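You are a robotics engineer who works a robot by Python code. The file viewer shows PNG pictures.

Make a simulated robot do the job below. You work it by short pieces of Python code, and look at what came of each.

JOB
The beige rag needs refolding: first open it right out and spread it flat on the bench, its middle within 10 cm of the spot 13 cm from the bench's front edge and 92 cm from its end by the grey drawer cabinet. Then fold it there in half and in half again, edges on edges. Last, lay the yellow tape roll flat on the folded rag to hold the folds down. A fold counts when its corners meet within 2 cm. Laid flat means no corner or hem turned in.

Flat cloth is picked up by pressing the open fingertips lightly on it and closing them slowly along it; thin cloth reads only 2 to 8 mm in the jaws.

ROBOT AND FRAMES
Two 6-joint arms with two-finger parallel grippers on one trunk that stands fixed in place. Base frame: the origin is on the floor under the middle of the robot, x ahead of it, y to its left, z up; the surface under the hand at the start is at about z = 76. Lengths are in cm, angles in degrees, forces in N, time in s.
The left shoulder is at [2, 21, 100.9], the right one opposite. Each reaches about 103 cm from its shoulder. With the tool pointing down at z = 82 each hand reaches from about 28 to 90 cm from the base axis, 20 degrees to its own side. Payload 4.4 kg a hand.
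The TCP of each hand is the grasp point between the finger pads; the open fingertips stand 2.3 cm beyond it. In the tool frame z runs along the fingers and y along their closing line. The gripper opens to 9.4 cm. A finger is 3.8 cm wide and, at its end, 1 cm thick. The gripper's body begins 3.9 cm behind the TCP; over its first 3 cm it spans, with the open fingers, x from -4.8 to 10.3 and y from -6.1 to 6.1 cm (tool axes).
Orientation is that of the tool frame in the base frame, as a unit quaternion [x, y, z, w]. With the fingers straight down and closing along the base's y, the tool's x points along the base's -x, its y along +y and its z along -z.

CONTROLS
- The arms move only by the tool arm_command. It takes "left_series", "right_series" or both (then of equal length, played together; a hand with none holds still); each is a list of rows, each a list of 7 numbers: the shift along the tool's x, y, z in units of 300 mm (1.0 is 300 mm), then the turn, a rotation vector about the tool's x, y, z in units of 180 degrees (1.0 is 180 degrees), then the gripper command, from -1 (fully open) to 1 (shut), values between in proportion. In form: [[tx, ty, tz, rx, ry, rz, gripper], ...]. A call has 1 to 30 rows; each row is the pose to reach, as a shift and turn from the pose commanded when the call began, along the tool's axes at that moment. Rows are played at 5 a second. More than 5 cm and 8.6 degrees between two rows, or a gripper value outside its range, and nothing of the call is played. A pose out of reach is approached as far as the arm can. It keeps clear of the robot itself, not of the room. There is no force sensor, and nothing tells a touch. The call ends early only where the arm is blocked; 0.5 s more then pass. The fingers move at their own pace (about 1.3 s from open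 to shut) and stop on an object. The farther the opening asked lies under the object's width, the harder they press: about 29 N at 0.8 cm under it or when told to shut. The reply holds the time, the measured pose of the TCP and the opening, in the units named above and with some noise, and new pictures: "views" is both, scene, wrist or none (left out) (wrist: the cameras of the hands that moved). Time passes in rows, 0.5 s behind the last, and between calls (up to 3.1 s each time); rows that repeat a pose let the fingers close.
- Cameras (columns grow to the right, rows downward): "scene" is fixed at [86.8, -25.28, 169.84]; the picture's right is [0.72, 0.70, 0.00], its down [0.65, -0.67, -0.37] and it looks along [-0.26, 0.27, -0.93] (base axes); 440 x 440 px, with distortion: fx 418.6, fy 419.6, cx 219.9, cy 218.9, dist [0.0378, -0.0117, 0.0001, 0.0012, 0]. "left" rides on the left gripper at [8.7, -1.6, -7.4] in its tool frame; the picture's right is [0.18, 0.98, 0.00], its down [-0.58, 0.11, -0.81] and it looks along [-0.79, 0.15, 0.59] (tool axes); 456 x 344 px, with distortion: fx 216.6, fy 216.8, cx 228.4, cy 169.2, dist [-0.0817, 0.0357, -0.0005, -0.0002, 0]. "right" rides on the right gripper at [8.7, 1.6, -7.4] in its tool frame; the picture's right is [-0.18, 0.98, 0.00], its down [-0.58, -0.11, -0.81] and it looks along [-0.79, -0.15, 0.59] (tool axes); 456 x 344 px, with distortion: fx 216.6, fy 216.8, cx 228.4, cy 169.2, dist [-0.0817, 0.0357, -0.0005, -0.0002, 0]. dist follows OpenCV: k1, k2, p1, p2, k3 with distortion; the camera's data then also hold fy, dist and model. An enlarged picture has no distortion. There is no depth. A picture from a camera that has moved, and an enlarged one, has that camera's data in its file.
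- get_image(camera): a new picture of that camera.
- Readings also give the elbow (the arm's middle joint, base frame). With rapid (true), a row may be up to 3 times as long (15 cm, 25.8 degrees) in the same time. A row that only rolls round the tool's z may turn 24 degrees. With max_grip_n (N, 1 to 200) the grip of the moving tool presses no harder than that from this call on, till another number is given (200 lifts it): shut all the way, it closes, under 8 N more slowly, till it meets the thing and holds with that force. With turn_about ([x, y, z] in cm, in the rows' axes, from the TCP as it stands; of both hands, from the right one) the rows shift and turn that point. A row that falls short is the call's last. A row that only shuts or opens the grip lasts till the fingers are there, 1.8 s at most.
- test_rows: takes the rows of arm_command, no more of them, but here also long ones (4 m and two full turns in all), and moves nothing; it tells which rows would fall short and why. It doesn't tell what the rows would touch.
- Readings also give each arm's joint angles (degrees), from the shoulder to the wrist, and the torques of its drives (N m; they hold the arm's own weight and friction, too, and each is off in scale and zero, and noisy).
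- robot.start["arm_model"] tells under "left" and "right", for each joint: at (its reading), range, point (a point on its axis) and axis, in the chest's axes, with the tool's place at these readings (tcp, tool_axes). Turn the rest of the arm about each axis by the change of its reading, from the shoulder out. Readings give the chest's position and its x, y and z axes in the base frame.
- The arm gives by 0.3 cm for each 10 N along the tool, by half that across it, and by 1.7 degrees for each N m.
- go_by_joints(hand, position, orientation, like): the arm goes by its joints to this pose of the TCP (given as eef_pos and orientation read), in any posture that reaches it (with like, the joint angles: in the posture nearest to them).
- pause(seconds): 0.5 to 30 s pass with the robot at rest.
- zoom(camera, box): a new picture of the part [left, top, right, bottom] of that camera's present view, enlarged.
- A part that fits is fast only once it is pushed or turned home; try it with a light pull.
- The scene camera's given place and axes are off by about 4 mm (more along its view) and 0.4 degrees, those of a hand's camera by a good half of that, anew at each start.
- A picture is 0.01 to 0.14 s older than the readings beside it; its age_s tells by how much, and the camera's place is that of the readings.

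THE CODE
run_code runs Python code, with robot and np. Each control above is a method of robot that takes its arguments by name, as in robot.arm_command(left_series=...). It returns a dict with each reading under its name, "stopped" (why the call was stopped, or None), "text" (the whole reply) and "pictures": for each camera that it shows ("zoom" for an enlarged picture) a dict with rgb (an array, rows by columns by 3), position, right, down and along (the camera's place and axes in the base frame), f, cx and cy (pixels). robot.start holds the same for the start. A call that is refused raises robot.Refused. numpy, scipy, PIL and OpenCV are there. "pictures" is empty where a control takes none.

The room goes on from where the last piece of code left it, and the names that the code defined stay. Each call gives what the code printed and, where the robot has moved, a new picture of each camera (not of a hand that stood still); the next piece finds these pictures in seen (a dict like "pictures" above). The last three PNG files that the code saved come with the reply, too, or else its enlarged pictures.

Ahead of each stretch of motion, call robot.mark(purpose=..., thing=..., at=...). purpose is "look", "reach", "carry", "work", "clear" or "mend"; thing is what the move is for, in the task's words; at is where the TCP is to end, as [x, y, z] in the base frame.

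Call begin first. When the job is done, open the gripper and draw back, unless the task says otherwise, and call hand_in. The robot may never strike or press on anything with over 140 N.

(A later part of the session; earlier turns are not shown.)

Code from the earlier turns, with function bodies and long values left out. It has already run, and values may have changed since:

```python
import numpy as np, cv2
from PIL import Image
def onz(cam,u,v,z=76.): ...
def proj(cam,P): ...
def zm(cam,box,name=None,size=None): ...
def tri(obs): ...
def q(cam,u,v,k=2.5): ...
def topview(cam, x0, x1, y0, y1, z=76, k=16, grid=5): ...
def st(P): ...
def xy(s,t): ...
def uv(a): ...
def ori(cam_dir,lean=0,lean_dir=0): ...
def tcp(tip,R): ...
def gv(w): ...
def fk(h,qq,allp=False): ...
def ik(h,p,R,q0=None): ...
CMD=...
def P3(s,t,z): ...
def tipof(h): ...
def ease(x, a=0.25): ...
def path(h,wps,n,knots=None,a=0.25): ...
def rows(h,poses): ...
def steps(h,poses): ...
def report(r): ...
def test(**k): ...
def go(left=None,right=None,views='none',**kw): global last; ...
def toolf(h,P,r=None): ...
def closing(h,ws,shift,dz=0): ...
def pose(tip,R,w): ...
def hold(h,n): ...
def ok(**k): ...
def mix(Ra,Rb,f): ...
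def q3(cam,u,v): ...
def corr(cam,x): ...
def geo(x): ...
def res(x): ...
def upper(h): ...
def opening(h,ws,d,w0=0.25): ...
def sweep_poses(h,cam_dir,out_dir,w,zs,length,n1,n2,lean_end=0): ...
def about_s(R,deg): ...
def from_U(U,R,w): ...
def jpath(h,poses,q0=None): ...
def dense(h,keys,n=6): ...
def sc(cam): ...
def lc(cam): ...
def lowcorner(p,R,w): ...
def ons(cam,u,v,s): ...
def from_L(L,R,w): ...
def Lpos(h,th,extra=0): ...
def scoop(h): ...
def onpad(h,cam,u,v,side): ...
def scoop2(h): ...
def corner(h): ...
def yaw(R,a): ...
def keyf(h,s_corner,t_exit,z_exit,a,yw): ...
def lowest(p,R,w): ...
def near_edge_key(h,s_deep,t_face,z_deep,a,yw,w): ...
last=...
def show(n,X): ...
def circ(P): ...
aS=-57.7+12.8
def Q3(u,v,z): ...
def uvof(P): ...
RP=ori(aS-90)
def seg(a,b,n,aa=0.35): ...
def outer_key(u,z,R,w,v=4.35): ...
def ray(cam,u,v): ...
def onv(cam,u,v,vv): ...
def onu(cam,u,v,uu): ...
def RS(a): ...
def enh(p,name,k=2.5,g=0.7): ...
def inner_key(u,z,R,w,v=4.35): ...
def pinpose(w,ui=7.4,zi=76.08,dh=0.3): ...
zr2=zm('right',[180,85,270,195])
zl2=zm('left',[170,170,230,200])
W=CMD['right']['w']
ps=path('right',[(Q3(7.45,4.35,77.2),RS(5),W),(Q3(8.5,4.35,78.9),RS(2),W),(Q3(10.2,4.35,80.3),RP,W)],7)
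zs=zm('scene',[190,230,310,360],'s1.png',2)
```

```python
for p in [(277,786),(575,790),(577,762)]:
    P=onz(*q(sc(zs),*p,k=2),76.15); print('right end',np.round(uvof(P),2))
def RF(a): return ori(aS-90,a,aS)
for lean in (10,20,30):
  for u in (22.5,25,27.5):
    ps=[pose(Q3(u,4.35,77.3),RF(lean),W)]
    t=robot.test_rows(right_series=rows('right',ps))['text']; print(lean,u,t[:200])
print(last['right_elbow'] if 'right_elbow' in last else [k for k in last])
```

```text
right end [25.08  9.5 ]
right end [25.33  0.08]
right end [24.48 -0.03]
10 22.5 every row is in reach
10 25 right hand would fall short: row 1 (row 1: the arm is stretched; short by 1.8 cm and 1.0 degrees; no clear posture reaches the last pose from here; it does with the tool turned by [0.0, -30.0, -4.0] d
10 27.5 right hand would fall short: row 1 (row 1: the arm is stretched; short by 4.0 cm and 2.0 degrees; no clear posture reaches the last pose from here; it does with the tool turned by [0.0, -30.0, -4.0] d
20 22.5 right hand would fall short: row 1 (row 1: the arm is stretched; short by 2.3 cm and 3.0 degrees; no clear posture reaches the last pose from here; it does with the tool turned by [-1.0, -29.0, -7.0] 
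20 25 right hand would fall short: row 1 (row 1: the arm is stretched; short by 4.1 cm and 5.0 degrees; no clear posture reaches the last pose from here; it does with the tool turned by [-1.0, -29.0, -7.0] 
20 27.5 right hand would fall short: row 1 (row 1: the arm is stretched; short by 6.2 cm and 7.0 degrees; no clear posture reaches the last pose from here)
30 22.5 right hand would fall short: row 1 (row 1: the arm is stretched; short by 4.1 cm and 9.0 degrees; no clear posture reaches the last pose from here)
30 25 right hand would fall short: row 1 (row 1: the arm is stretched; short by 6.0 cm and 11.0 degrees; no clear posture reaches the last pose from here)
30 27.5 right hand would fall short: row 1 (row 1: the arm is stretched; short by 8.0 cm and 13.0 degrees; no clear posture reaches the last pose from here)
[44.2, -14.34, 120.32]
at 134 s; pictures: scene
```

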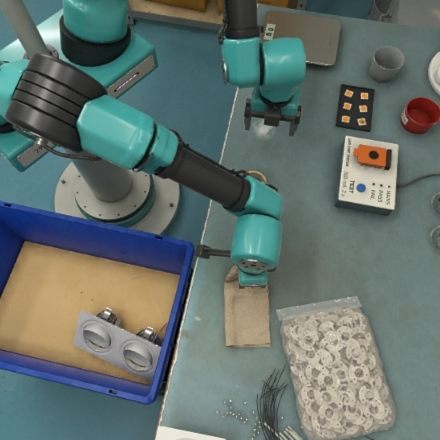

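```python
def reach(R,u,z=77.0,v=4.3,h='right'):
    t=robot.test_rows(**{h+'_series':rows(h,[pose(Q3(u,v,z),R,CMD[h]['w'])])})['text']
    return 'ok' if t.startswith('every') else t[t.find('short by'):t.find('short by')+32]
for lean in (5,0,-5,-10,-20):
    print(lean,[(u,reach(RF(lean),u)) for u in (23,25,26.5,28,30)])
```

```text
5 [(23, 'ok'), (25, 'short by 0.3 cm and 0.0 degrees;'), (26.5, 'short by 1.7 cm and 1.0 degrees;'), (28, 'short by 3.1 cm and 1.0 degrees;'), (30, 'short by 5.0 cm and 1.0 degrees;')]
0 [(23, 'ok'), (25, 'ok'), (26.5, 'ok'), (28, 'short by 1.5 cm and 0.0 degrees;'), (30, 'short by 3.5 cm and 0.0 degrees;')]
-5 [(23, 'ok'), (25, 'ok'), (26.5, 'ok'), (28, 'ok'), (30, 'short by 1.9 cm and 0.0 degrees;')]
-10 [(23, 'ok'), (25, 'ok'), (26.5, 'ok'), (28, 'ok'), (30, 'ok')]
-20 [(23, 'ok'), (25, 'ok'), (26.5, 'ok'), (28, 'ok'), (30, 'ok')]
at 134 s; pictures: scene
```

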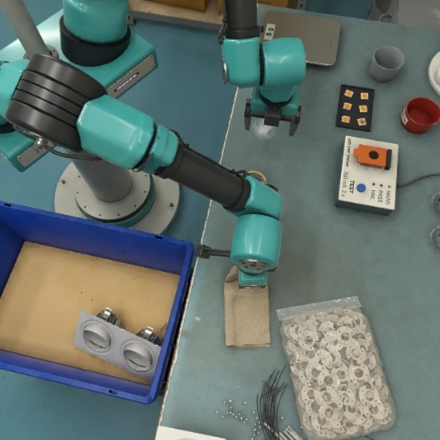

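```python
robot.mark(purpose="work",thing="beige rag",at=[float(x) for x in tcp(Q3(21.5,4.75,77.4),RP)])
ps=path('right',[(Q3(12.2,4.3,81.9),RP,W),(Q3(14.8,4.35,82.5),RF(2),W),(Q3(17.3,4.5,82.0),RF(4),W),(Q3(19.3,4.65,80.6),RF(5),W),(Q3(20.4,4.75,79.2),RF(5),W)],12)
if ok(right=ps): go(right=ps)
zr=zm('right',[110,0,350,190],'r1.png',2.5)
zs=zm('scene',[190,250,310,380],'s1.png',2)
```

```text
right max step [1.41 1.05]
every row is in reach
stopped: None clock 136.3
left tip [56.06 22.93 88.03] err [ 0.07 -0.07  0.03] rot err [ 0.11  0.2  -0.03] w 9.04 tq [-10.12, -27.43, 0.13, -6.46, -0.55, -0.05, 0.06]
right tip [ 81.93 -11.52  79.19] err [ 0.04  0.07 -0.01] rot err [-0.1  -0.14  0.12] w 0.45 tq [-14.09, -36.58, 2.97, -9.62, -0.98, -0.01, -0.21]
at 136 s; pictures: scene, right, r1.png, s1.png
```

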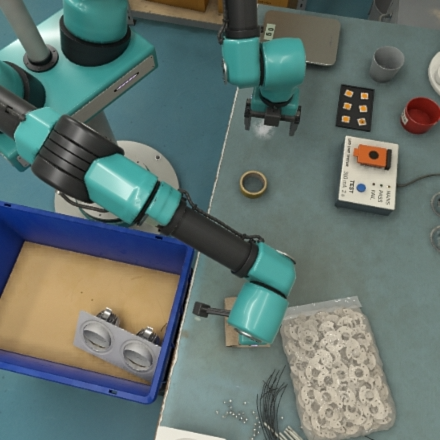

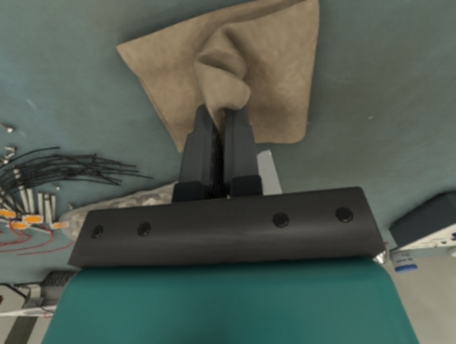

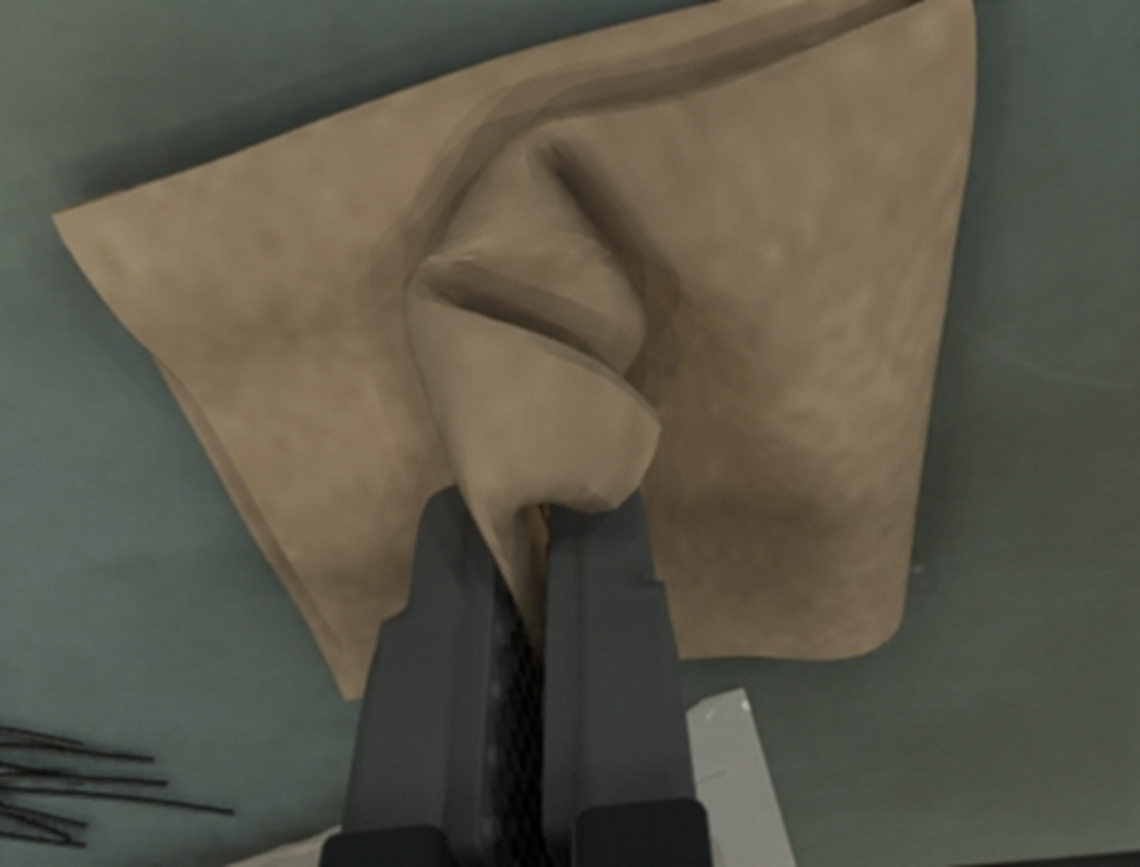

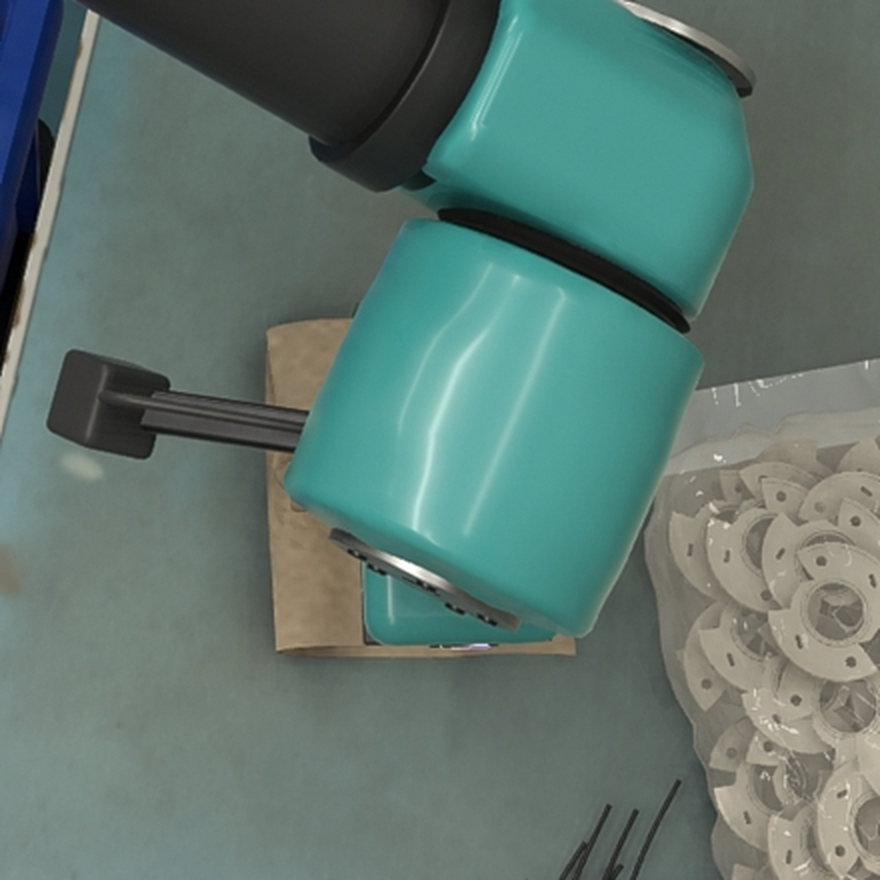

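```python
for p in [(277,652),(575,655)]:
    P=onz(*q(sc(zs),*p,k=2),76.15); print('scene right end',np.round(uvof(P),2))
for p in [(270,326),(310,320),(350,318)]:
    print('scene fold',[np.round(uvof(onz(*q(sc(zs),*p,k=2),z)),2) for z in (76.5,77.2)])
for nm,p,z in [('near right',(53,215),76.25),('near right',(53,215),76.6),('far right',(345,699),76.08)]:
    print(nm,np.round(uvof(onz(*q(zr,*p),z)),2))
for p in [(680,657),(760,657),(830,659),(870,652),(895,635),(902,615)]:
    print(p,np.round(onv(*q(zr,*p),0.1),2))
zr2=zm('right',[200,0,340,160],'r2.png',2.5)
zr3=zm('right',[160,10,280,130],'r3.png',2.5)
```

```text
scene right end [25.1   9.49]
scene right end [25.33  0.09]
scene fold [array([14.85,  9.53]), array([14.99,  9.54])]
scene fold [array([14.67,  8.21]), array([14.82,  8.23])]
scene fold [array([14.63,  6.9 ]), array([14.77,  6.93])]
near right [25.52  9.41]
near right [25.36  9.52]
far right [25.4   0.17]
(680, 657) [18.78  0.1  76.57]
(760, 657) [17.35  0.1  76.95]
(830, 659) [16.15  0.1  77.31]
(870, 652) [15.43  0.1  77.32]
(895, 635) [14.9   0.1  77.02]
(902, 615) [14.64  0.1  76.57]
at 136 s; pictures: r2.png, r3.png
```

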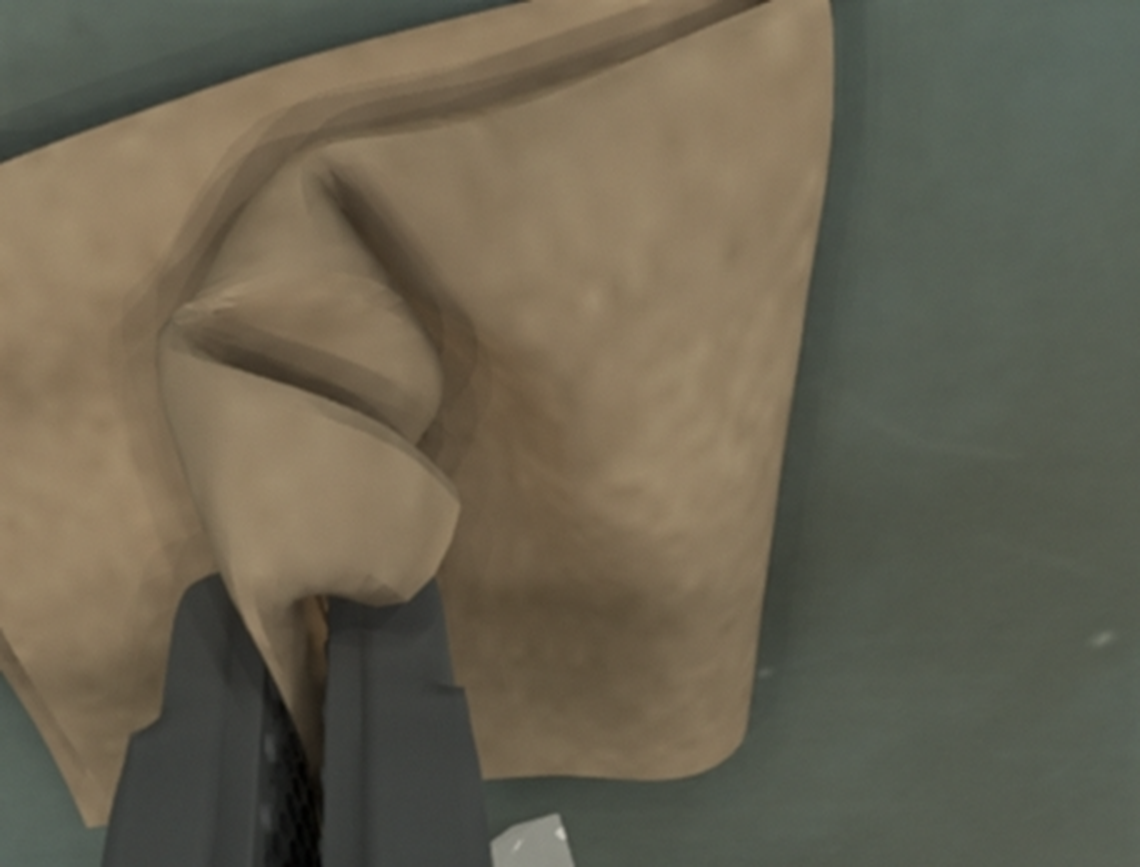

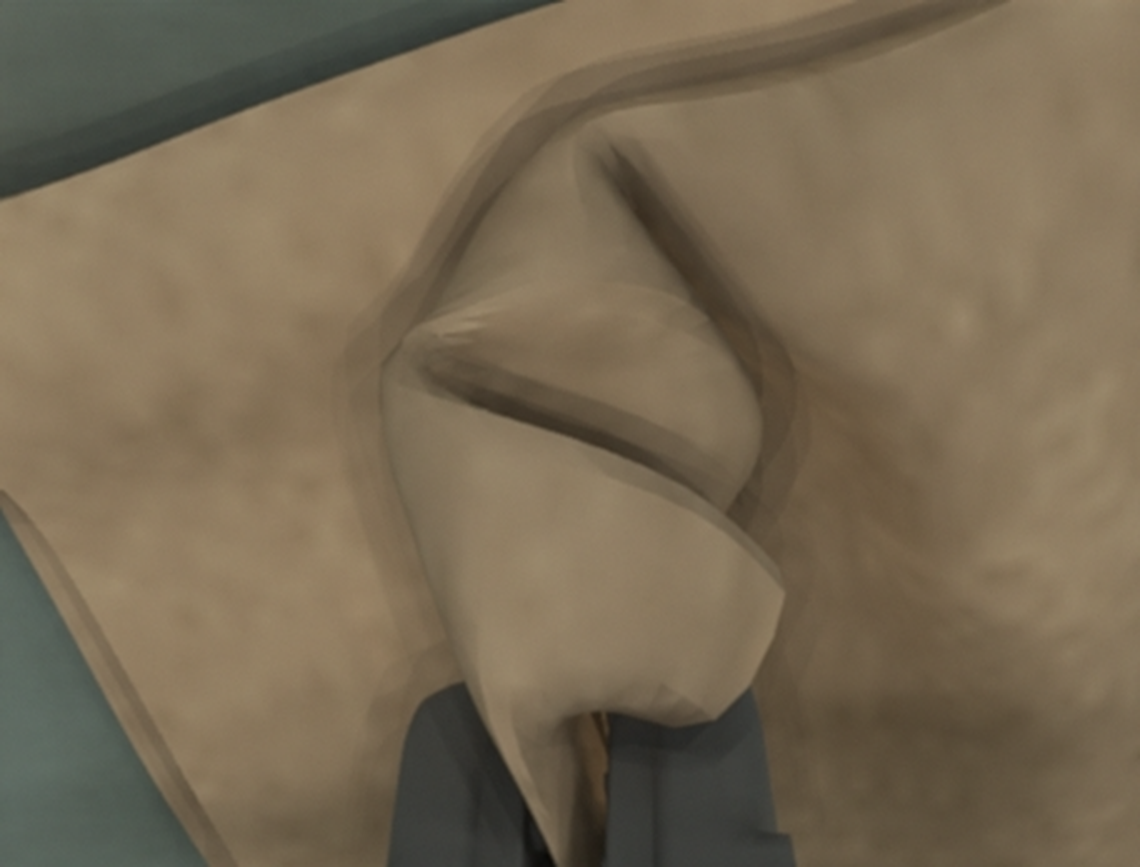

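```python
ps=path('right',[(Q3(21.4,4.8,78.2),RF(5),W),(Q3(22.1,4.8,77.25),RF(5),W)],5)
if ok(right=ps): go(right=ps)
zr=zm('right',[110,0,370,190],'r1.png',2.5)
zs=zm('scene',[190,250,310,380],'s1.png',2)
```

```text
right max step [0.69 0.  ]
every row is in reach
stopped: None clock 137.6
left tip [56.06 22.93 88.03] err [ 0.07 -0.07  0.03] rot err [ 0.11  0.2  -0.03] w 9.04 tq [-10.03, -27.43, 0.36, -6.98, -0.58, -0.05, 0.05]
right tip [ 83.12 -12.97  77.23] err [ 0.05 -0.14 -0.02] rot err [ 0.04 -0.2  -0.04] w 0.47 tq [-14.17, -36.15, 2.53, -9.17, -0.87, 0.01, -0.25]
at 138 s; pictures: scene, right, r1.png, s1.png
```

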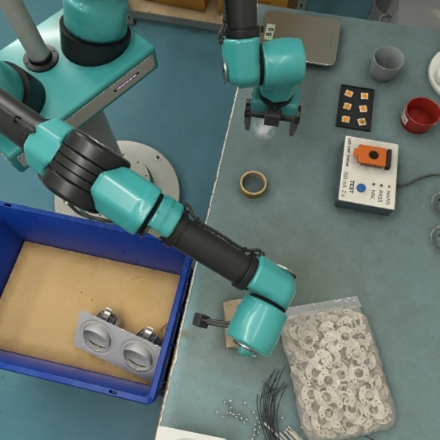

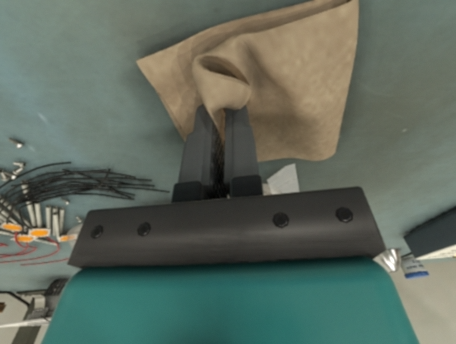

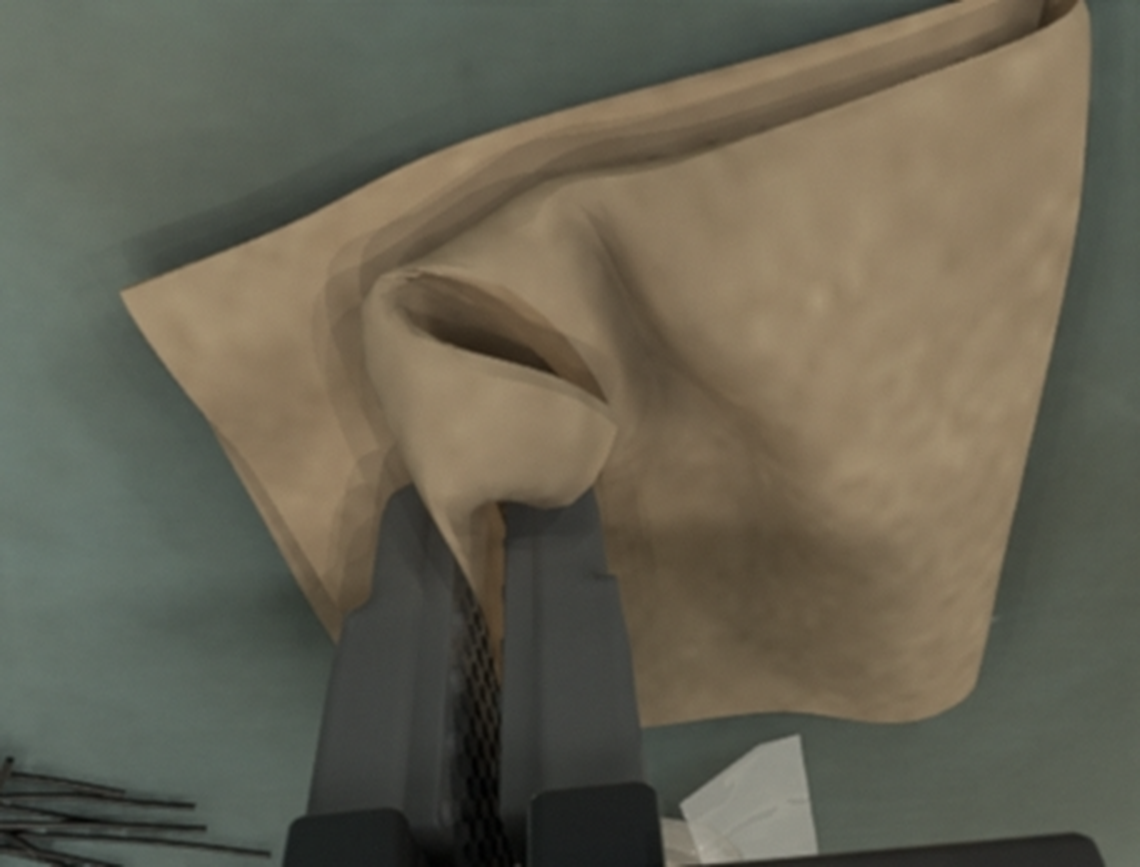

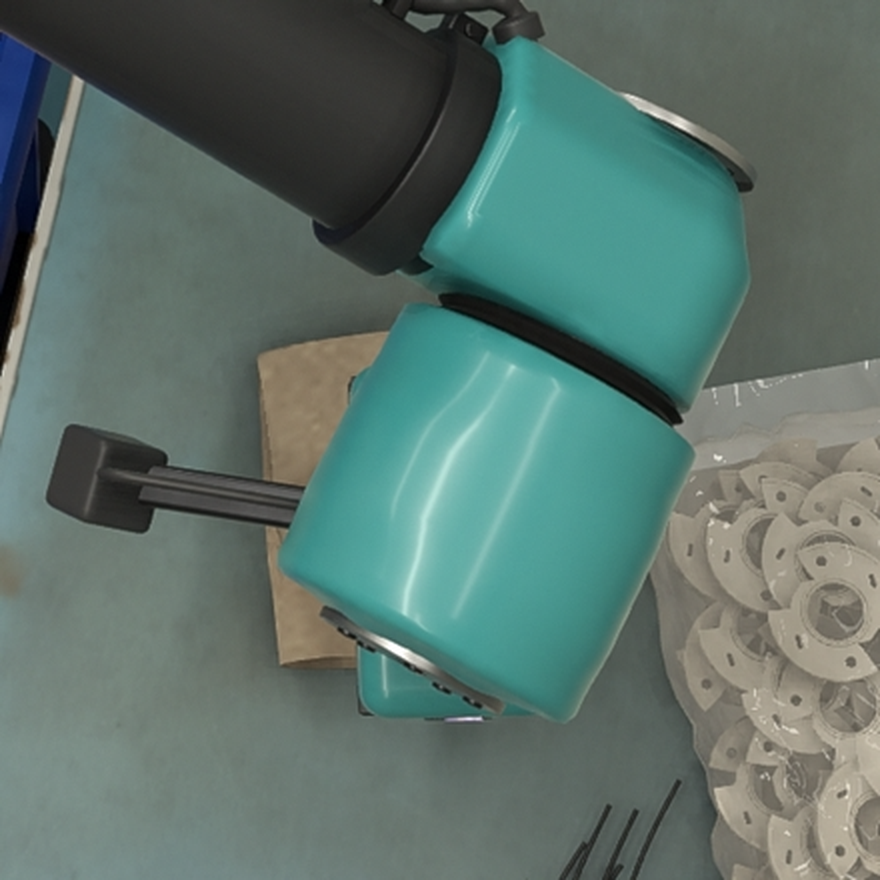

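```python
for p in [(281,664),(350,668)]:
    P=onz(*q(sc(zs),*p,k=2),76.2); print('scene right end',np.round(uvof(P),2))
for p in [(259,355),(310,341),(385,331)]:
    print('scene fold',[np.round(uvof(onz(*q(sc(zs),*p,k=2),z)),2) for z in (76.5,77.2)])
for nm,p,z in [('near right',(121,294),76.25),('near right',(121,294),76.6),('right edge',(335,638),76.08),('right edge',(215,425),76.1)]:
    print(nm,np.round(uvof(onz(*q(zr,*p),z)),2))
for p in [(645,725),(790,712),(900,722),(950,712),(975,688)]:
    print(p,np.round(onv(*q(zr,*p),0.1),2))
for p in [(980,670),(1010,540),(1045,370),(1078,210),(1090,50)]:
    print('fold',p,[np.round(uvof(onz(*q(zr,*p),z)),2) for z in (76.6,77.0)])
```

```text
scene right end [25.47  9.37]
scene right end [25.62  7.2 ]
scene fold [array([15.8,  9.9]), array([15.93,  9.91])]
scene fold [array([15.36,  8.23]), array([15.5 ,  8.25])]
scene fold [array([15.07,  5.76]), array([15.21,  5.8 ])]
near right [25.74  9.2 ]
near right [25.6   9.34]
right edge [25.36  3.28]
right edge [25.52  7.36]
(645, 725) [20.52  0.1  76.55]
(790, 712) [17.95  0.1  76.85]
(900, 722) [16.22  0.1  77.49]
(950, 712) [15.36  0.1  77.47]
(975, 688) [14.79  0.1  77.05]
fold (980, 670) [array([14.51, -0.01]), array([14.77,  0.51])]
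fold (1010, 540) [array([14.72,  3.05]), array([14.97,  3.46])]
fold (1045, 370) [array([14.97,  5.92]), array([15.21,  6.21])]
fold (1078, 210) [array([15.14,  7.88]), array([15.38,  8.09])]
fold (1090, 50) [array([15.48,  9.42]), array([15.71,  9.58])]
at 138 s; pictures: none, as the robot has not moved
```

```python
robot.mark(purpose="work",thing="beige rag",at=[float(x) for x in outer_key(22.0,77.25,RP,4.4,v=4.8)[0]])
ps=[outer_key(u,z,RF(a),w,v=4.8) for u,z,a,w in [(21.88,77.27,4,1.0),(21.9,77.27,3,1.8),(21.92,77.27,2,2.7),(21.95,77.27,1,3.6),(22.0,77.27,0,4.4)]]
if ok(right=ps): go(right=ps)
zr=zm('right',[110,0,370,190],'r1.png',2.5)
zr2=zm('right',[160,40,310,190],'r2.png',2.5)
```

```text
right max step [0.44 1.  ]
every row is in reach
stopped: None clock 138.9
left tip [56.05 22.93 88.03] err [ 0.06 -0.07  0.03] rot err [ 0.11  0.2  -0.03] w 9.04 tq [-10.14, -27.62, 0.06, -6.48, -0.55, -0.1, 0.09]
right tip [ 84.64 -14.4   77.24] err [ 0.1  -0.1  -0.03] rot err [0.17 0.19 0.08] w 4.38 tq [-14.58, -36.17, 2.29, -9.7, -1.01, -0.01, -0.14]
at 139 s; pictures: scene, right, r1.png, r2.png
```

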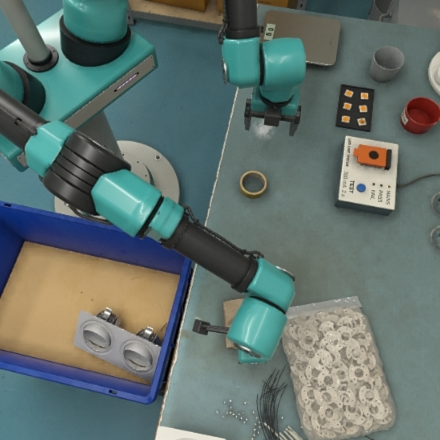

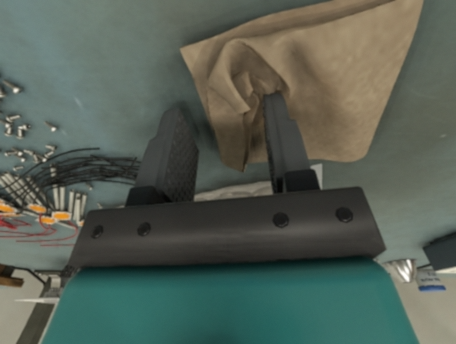

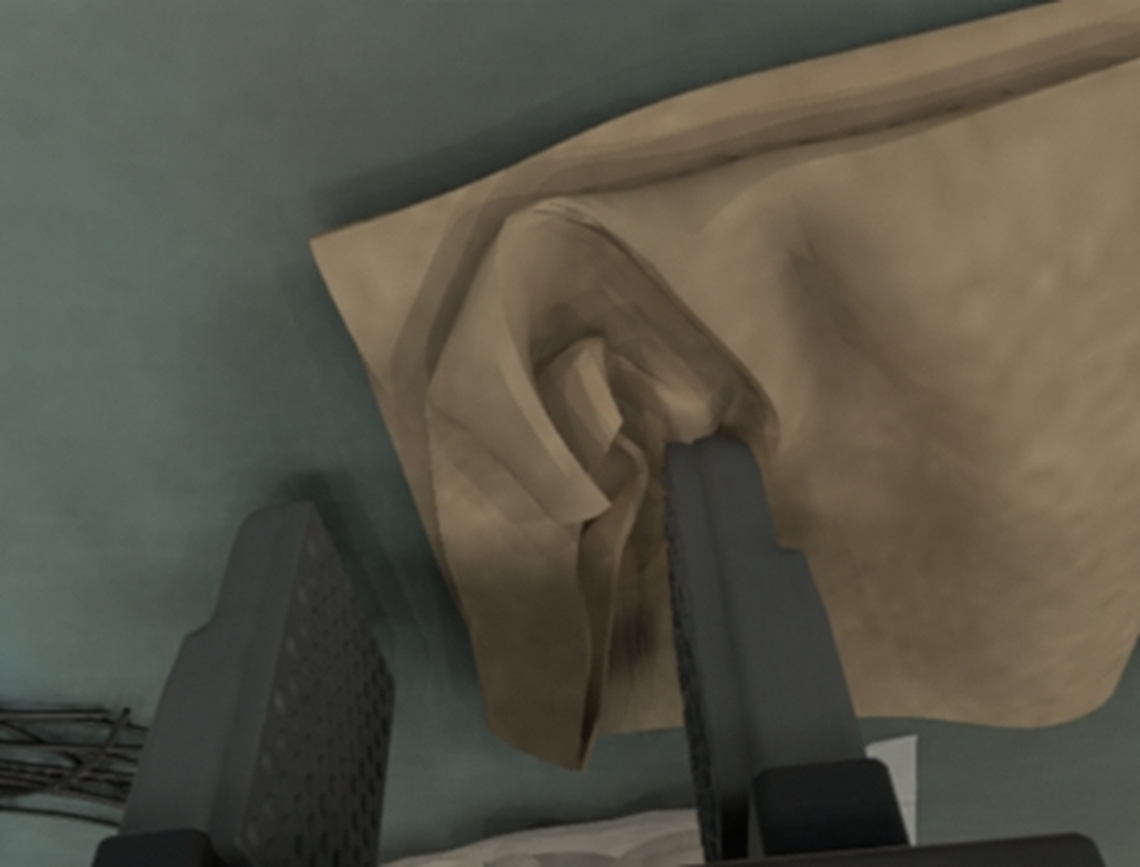

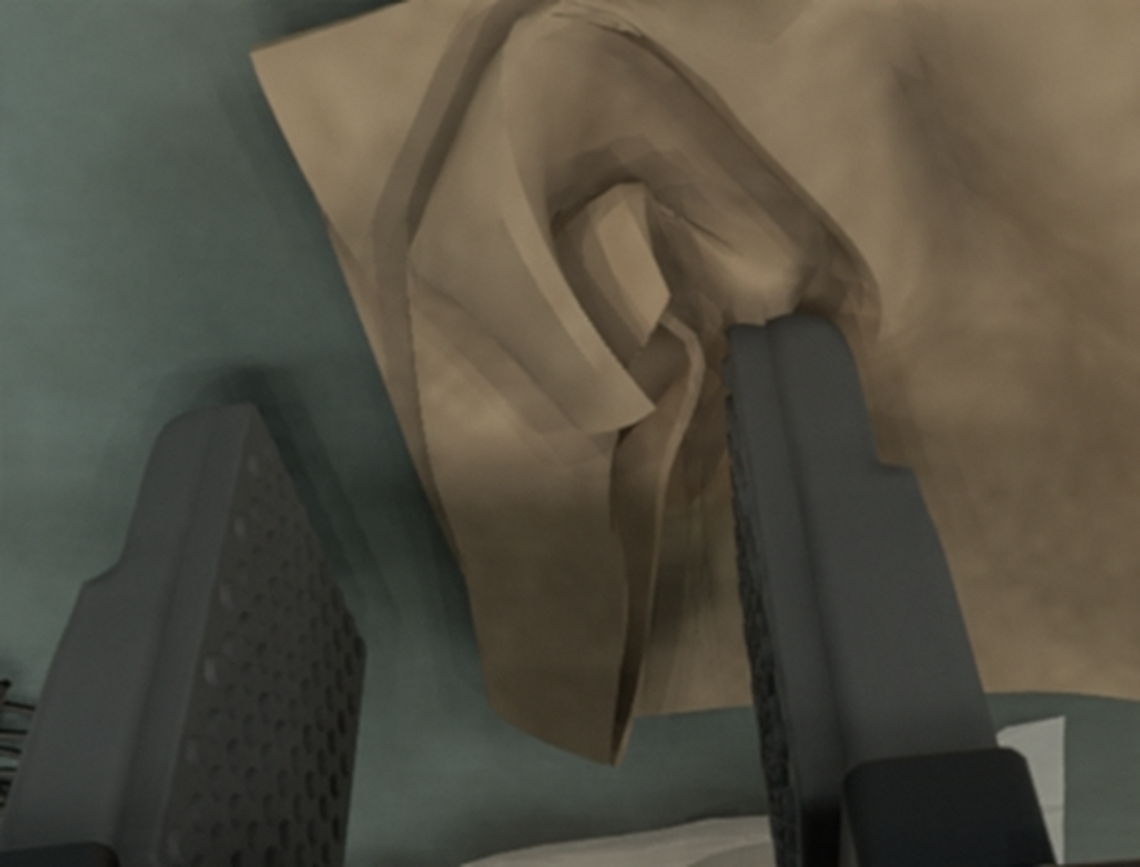

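```python
for p in [(490,725),(530,750),(580,768),(597,735),(640,730),(683,727),(870,716),(1030,728),(1110,700)]:
    print(p,np.round(onv(*q(zr,*p),0.3),2))
for nm,p,z in [('near right',(310,241),76.3)]:
    print(nm,np.round(uvof(onz(*q(zr,*p),z)),2))
for nm,p in [('peak',(610,505)),('peak2',(622,420)),('crease near',(428,400)),('roll',(540,205)),('bulge',(775,430)),('valley',(800,240))]:
    print(nm,[np.round(uvof(onz(*q(zr,*p),z)),2) for z in (76.6,77.5,78.5,79.3)])
zs=zm('scene',[210,285,290,365],'s1.png',2)
zr3=zm('right',[200,20,320,130],'r3.png',2.5)
```

```text
(490, 725) [25.65  0.3  76.26]
(530, 750) [24.89  0.3  76.96]
(580, 768) [23.99  0.3  77.49]
(597, 735) [23.65  0.3  76.79]
(640, 730) [22.86  0.3  76.79]
(683, 727) [22.09  0.3  76.84]
(870, 716) [18.91  0.3  77.07]
(1030, 728) [16.51  0.3  77.69]
(1110, 700) [15.14  0.3  77.3 ]
near right [25.8  9.2]
peak [array([22.88,  5.22]), array([22.86,  5.93]), array([22.84,  6.72]), array([22.83,  7.36])]
peak2 [array([22.59,  6.52]), array([22.6 ,  7.12]), array([22.61,  7.78]), array([22.61,  8.31])]
crease near [array([24.95,  7.25]), array([24.76,  7.79]), array([24.54,  8.38]), array([24.36,  8.86])]
roll [array([23.2 ,  9.21]), array([23.16,  9.58]), array([23.11,  9.98]), array([23.07, 10.3 ])]
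bulge [array([20.66,  6.01]), array([20.84,  6.65]), array([21.03,  7.36]), array([21.19,  7.94])]
valley [array([20.49,  8.34]), array([20.68,  8.78]), array([20.89,  9.27]), array([21.06,  9.66])]
at 139 s; pictures: s1.png, r3.png
```

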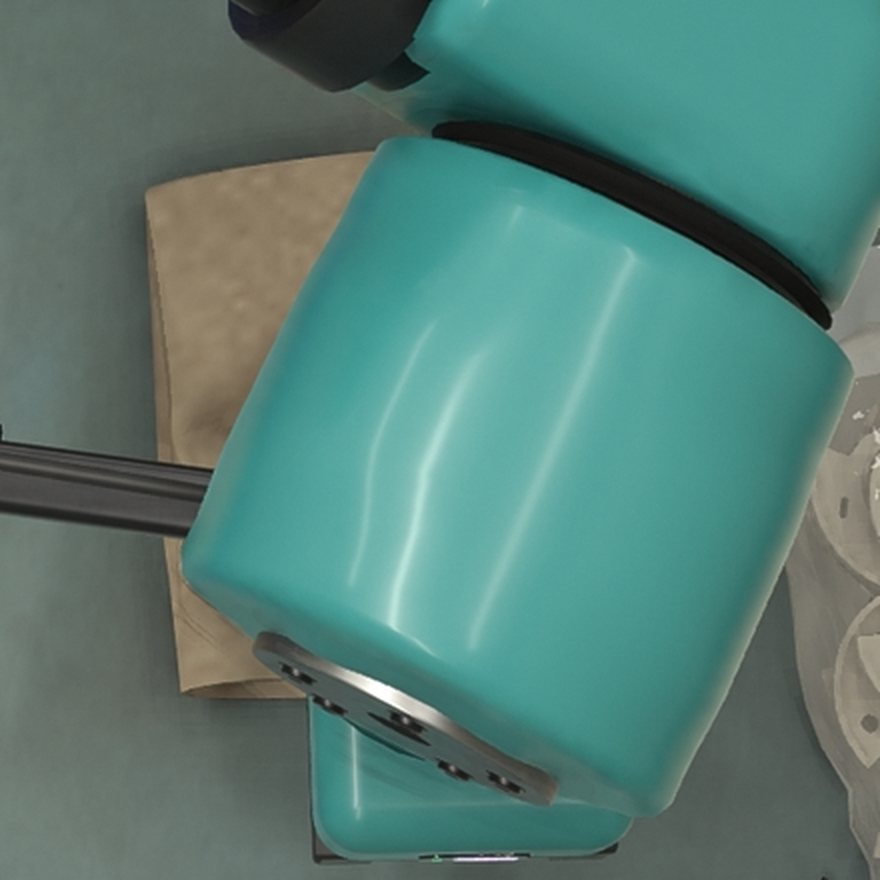

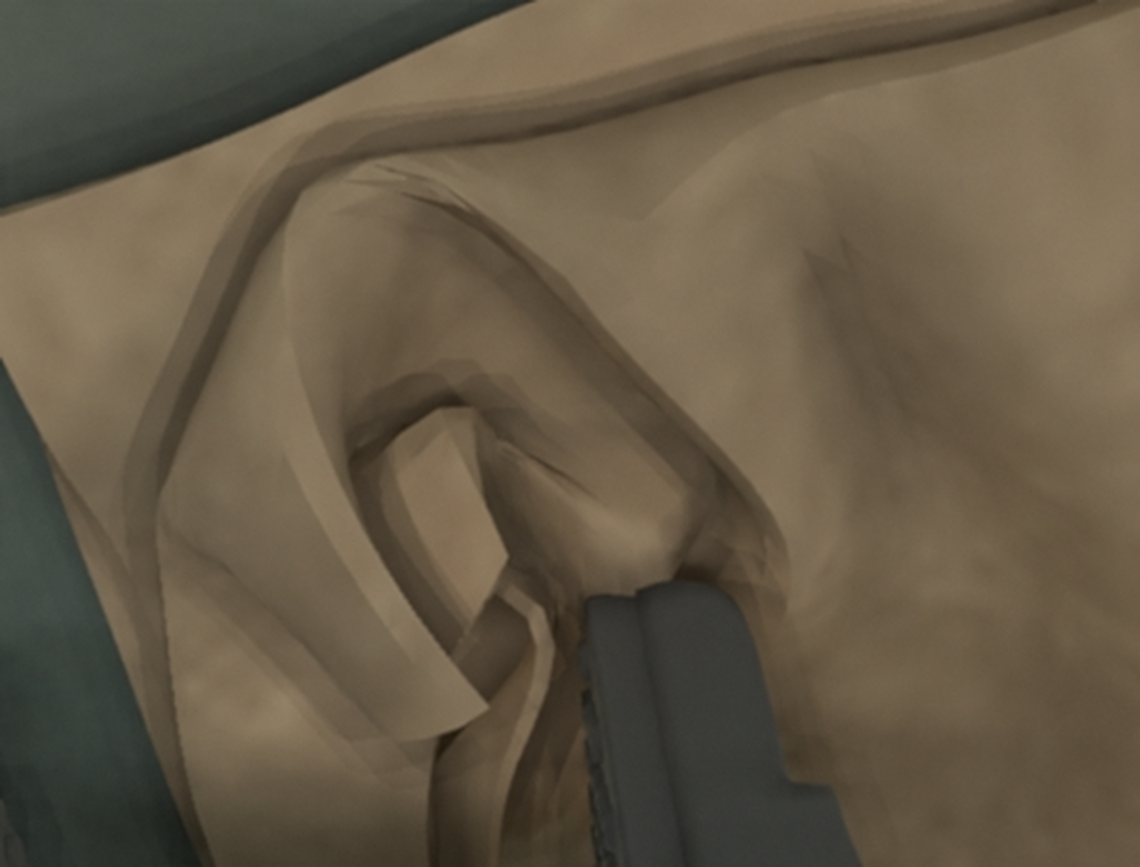

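```python
zr4=zm('right',[190,95,280,185])
im=np.asarray(zr4['rgb']).astype(float).mean(2); lo,hi=np.percentile(im,[8,99]); im=np.clip((im-lo)/(hi-lo),0,1)**0.8*255
Image.fromarray(im.astype(np.uint8)).resize((int(im.shape[1]*2.5),int(im.shape[0]*2.5)),Image.LANCZOS).save('r4.png')
zs2=zm('scene',[218,325,248,355]); enh(zs2,'s2.png',2)
print(np.round(uvof(zr4['position']),2),zr4['position'][2])
for p in [(310,241),(375,385),(440,560),(465,620),(490,725)]:
    print(p,np.round(uvof(onz(*q(zr,*p),76.15)),2))
```

```text
[22.68 13.41] 86.96
(310, 241) [25.84  9.14]
(375, 385) [25.67  7.31]
(440, 560) [25.59  4.32]
(465, 620) [25.5   2.99]
(490, 725) [25.68  0.17]
at 139 s; pictures: r4.png, s2.png
```

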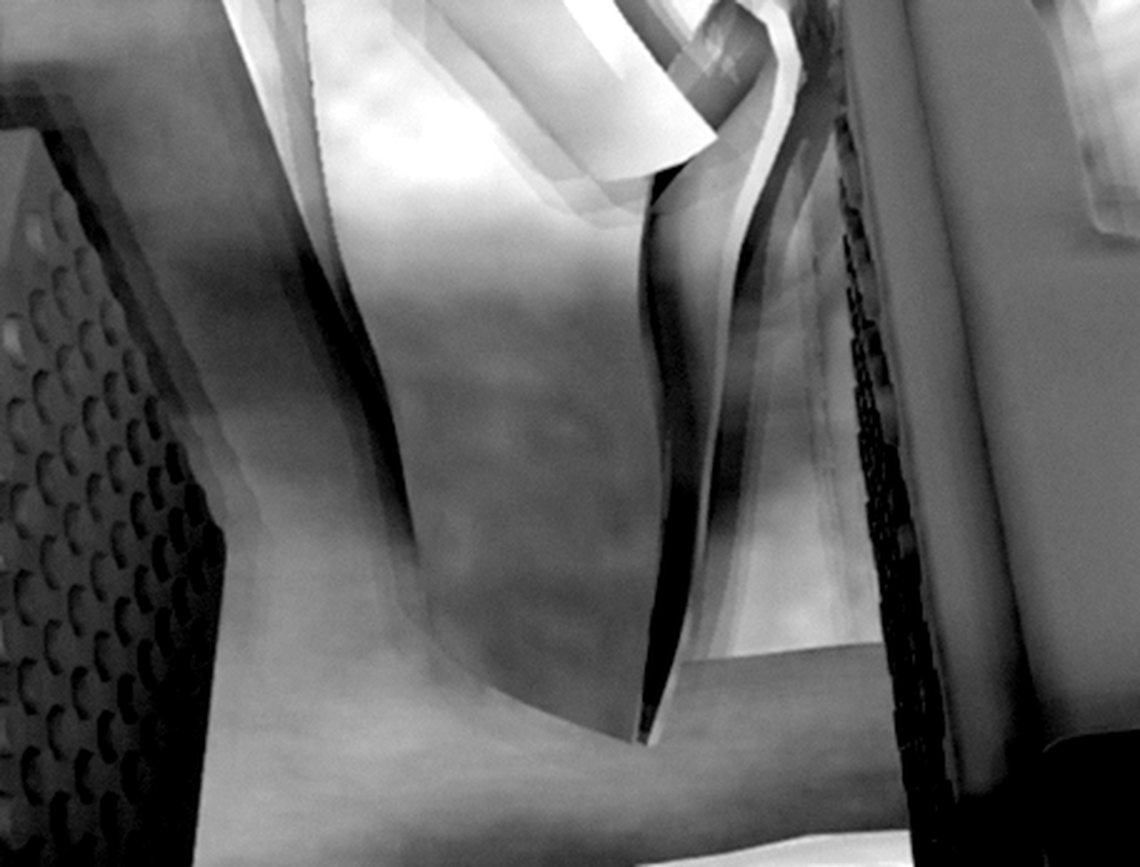

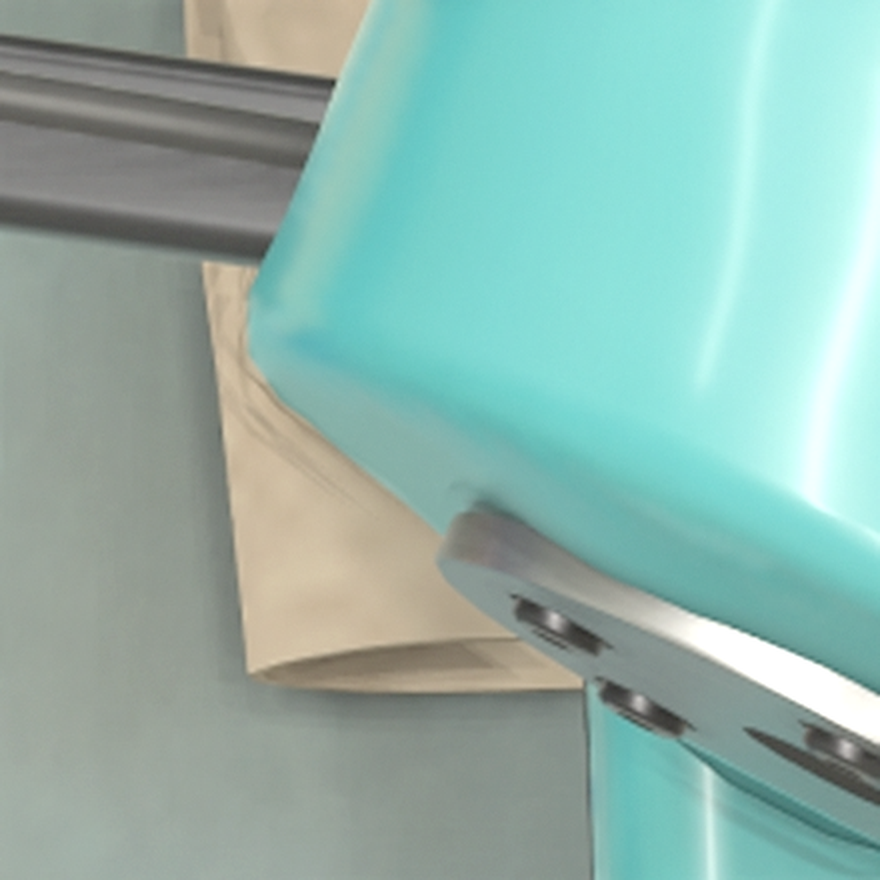

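```python
zr5=zm('right',[300,60,430,190],'r5.png',2.5)
zr6=zm('right',[330,0,440,80],'r6.png',2.5)
```

```text
at 139 s; pictures: r5.png, r6.png
```

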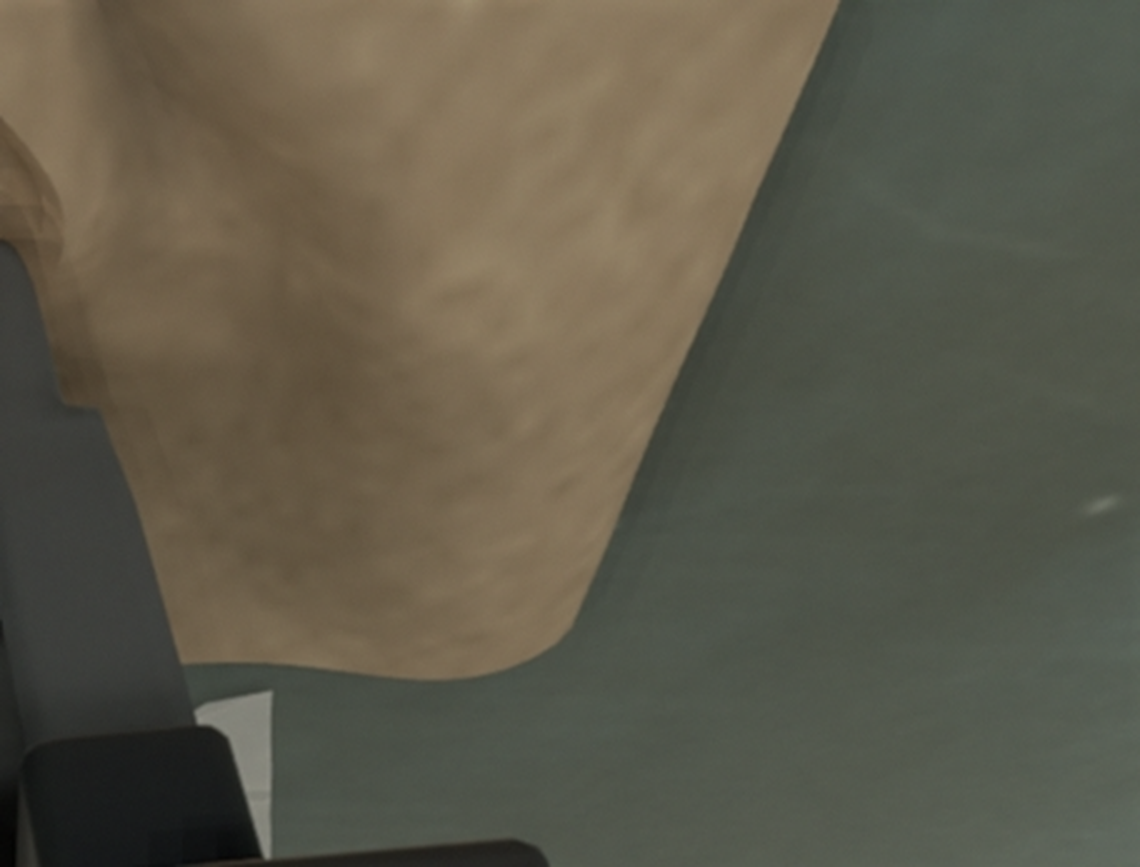

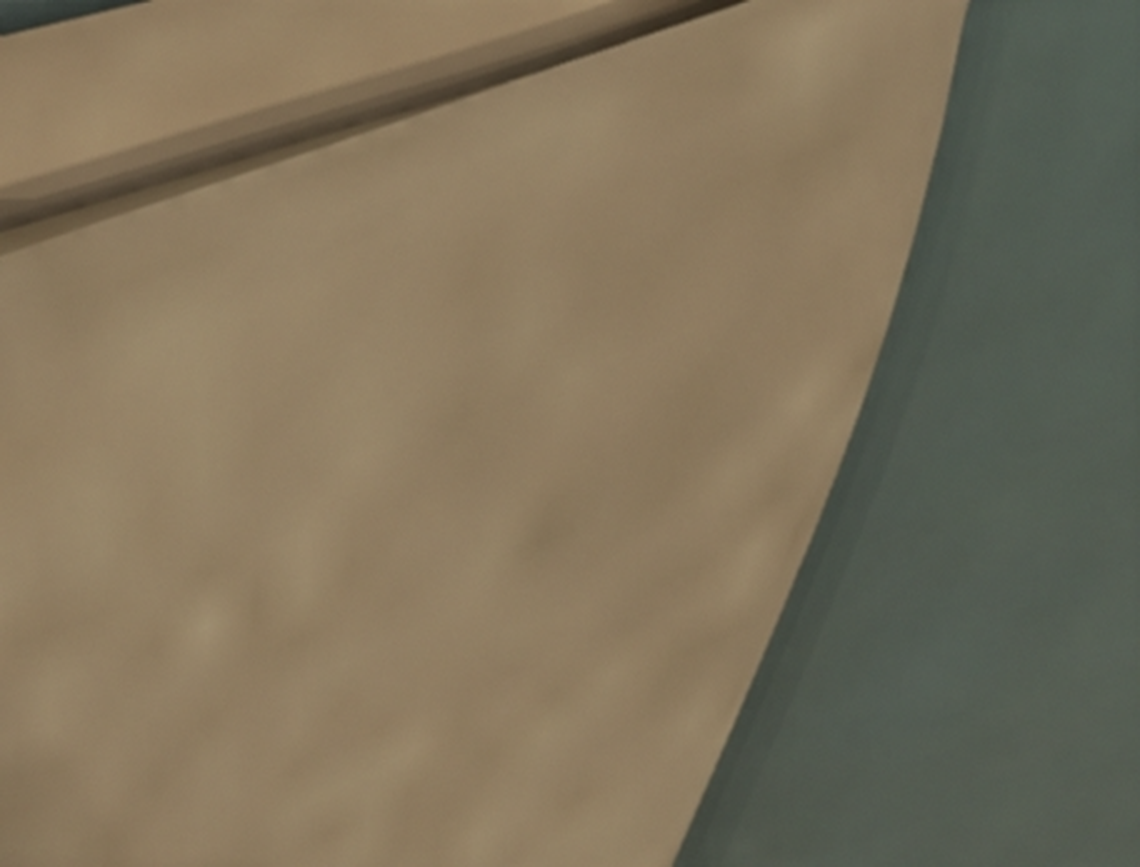

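```python
for p in [(180,663),(300,666),(430,681),(500,673),(550,650),(575,622)]:
    print(p,np.round(onv(*q(zr5,*p),0.1),2),np.round(onv(*q(zr5,*p),0.6),2))
PC=Q3(20.4,4.8,77.2); print(PC,st(PC))
def reachL(R,tip):
    t=robot.test_rows(left_series=rows('left',[pose(tip,R,9.0)]),right_series=rows('right',[pose(np.array([50,-40,92.]),RP,4.4)]))['text']
    return 'ok' if t.startswith('every') else t[:170]
for cd in (125,135,150):
  for lean in (0,8,12,16,20):
    print(cd,lean,reachL(ori(cd,lean,cd),PC))
```

```text
(180, 663) [19.09  0.1  76.9 ] [19.22  0.6  77.28]
(300, 666) [17.82  0.1  77.14] [18.01  0.6  77.51]
(430, 681) [16.56  0.1  77.54] [16.79  0.6  77.9 ]
(500, 673) [15.84  0.1  77.54] [16.1   0.6  77.89]
(550, 650) [15.25  0.1  77.3 ] [15.52  0.6  77.67]
(575, 622) [14.87  0.1  76.96] [15.16  0.6  77.34]
[ 81.85 -11.62  77.2 ] [93.07 14.07]
125 0 left hand would fall short: row 1 (row 1: the arm is stretched; short by 1.8 cm and 0.0 degrees; no clear posture reaches the last pose from here)
125 8 ok
125 12 ok
125 16 ok
125 20 ok
135 0 left hand would fall short: row 1 (row 1: the arm is stretched; short by 1.8 cm and 0.0 degrees; no clear posture reaches the last pose from here)
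135 8 ok
135 12 ok
135 16 ok
135 20 ok
150 0 left hand would fall short: row 1 (row 1: the arm is stretched; short by 1.8 cm and 1.0 degrees; no clear posture reaches the last pose from here)
150 8 ok
150 12 ok
150 16 ok
150 20 ok
at 139 s; pictures: scene
```

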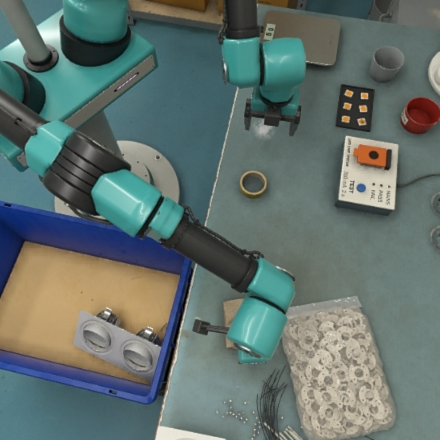

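```python
RL=ori(135,15,135)
TC=np.array([60.35,13.8,77.0])
hov=TC-RL[:,2]*12.0; print(hov,uvof(hov))
robot.mark(purpose="reach",thing="yellow tape roll",at=[float(x) for x in tcp(hov,RL)])
ps=path('left',[(hov,RL,9.0)],7)
if ok(left=ps,right=hold('right',7)): go(left=ps)
r=robot.get_image(camera='left'); Image.fromarray(r['pictures']['left']['rgb']).resize((1140,860),Image.LANCZOS).save('b.png')
def proj(cam,P):
    d=np.array(P)-np.array(cam['position']); z=d@np.array(cam['along'])
    return cam['cx']+cam['f']*(d@np.array(cam['right']))/z, cam['cy']+cam['f']*(d@np.array(cam['down']))/z
c=r['pictures']['left']; uu,vv=proj(c,Q3(21,4.8,77)); print(uu,vv)
zl=zm('left',[int(uu-38),int(vv-28),int(uu+38),int(vv+28)]); enh(zl,'l1.png')
```

```text
[58.15 16.   88.59] [-15.88   1.97]
left max step [1.3  3.43]
right max step [0. 0.]
every row is in reach
stopped: None clock 140.7
left tip [58.11 15.95 88.53] err [-0.05 -0.05 -0.06] rot err [-0.05 -0.17 -0.2 ] w 9.04 tq [-10.57, -26.51, 0.19, -6.88, -0.59, -0.47, 0.12]
right tip [ 84.64 -14.38  77.22] err [ 0.1  -0.08 -0.05] rot err [0.17 0.19 0.08] w 4.38 tq [-14.1, -36.9, 2.51, -9.78, -0.94, -0.02, -0.17]
191.16524845099548 166.8132552232924
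at 141 s; pictures: scene, left, b.png, l1.png
```

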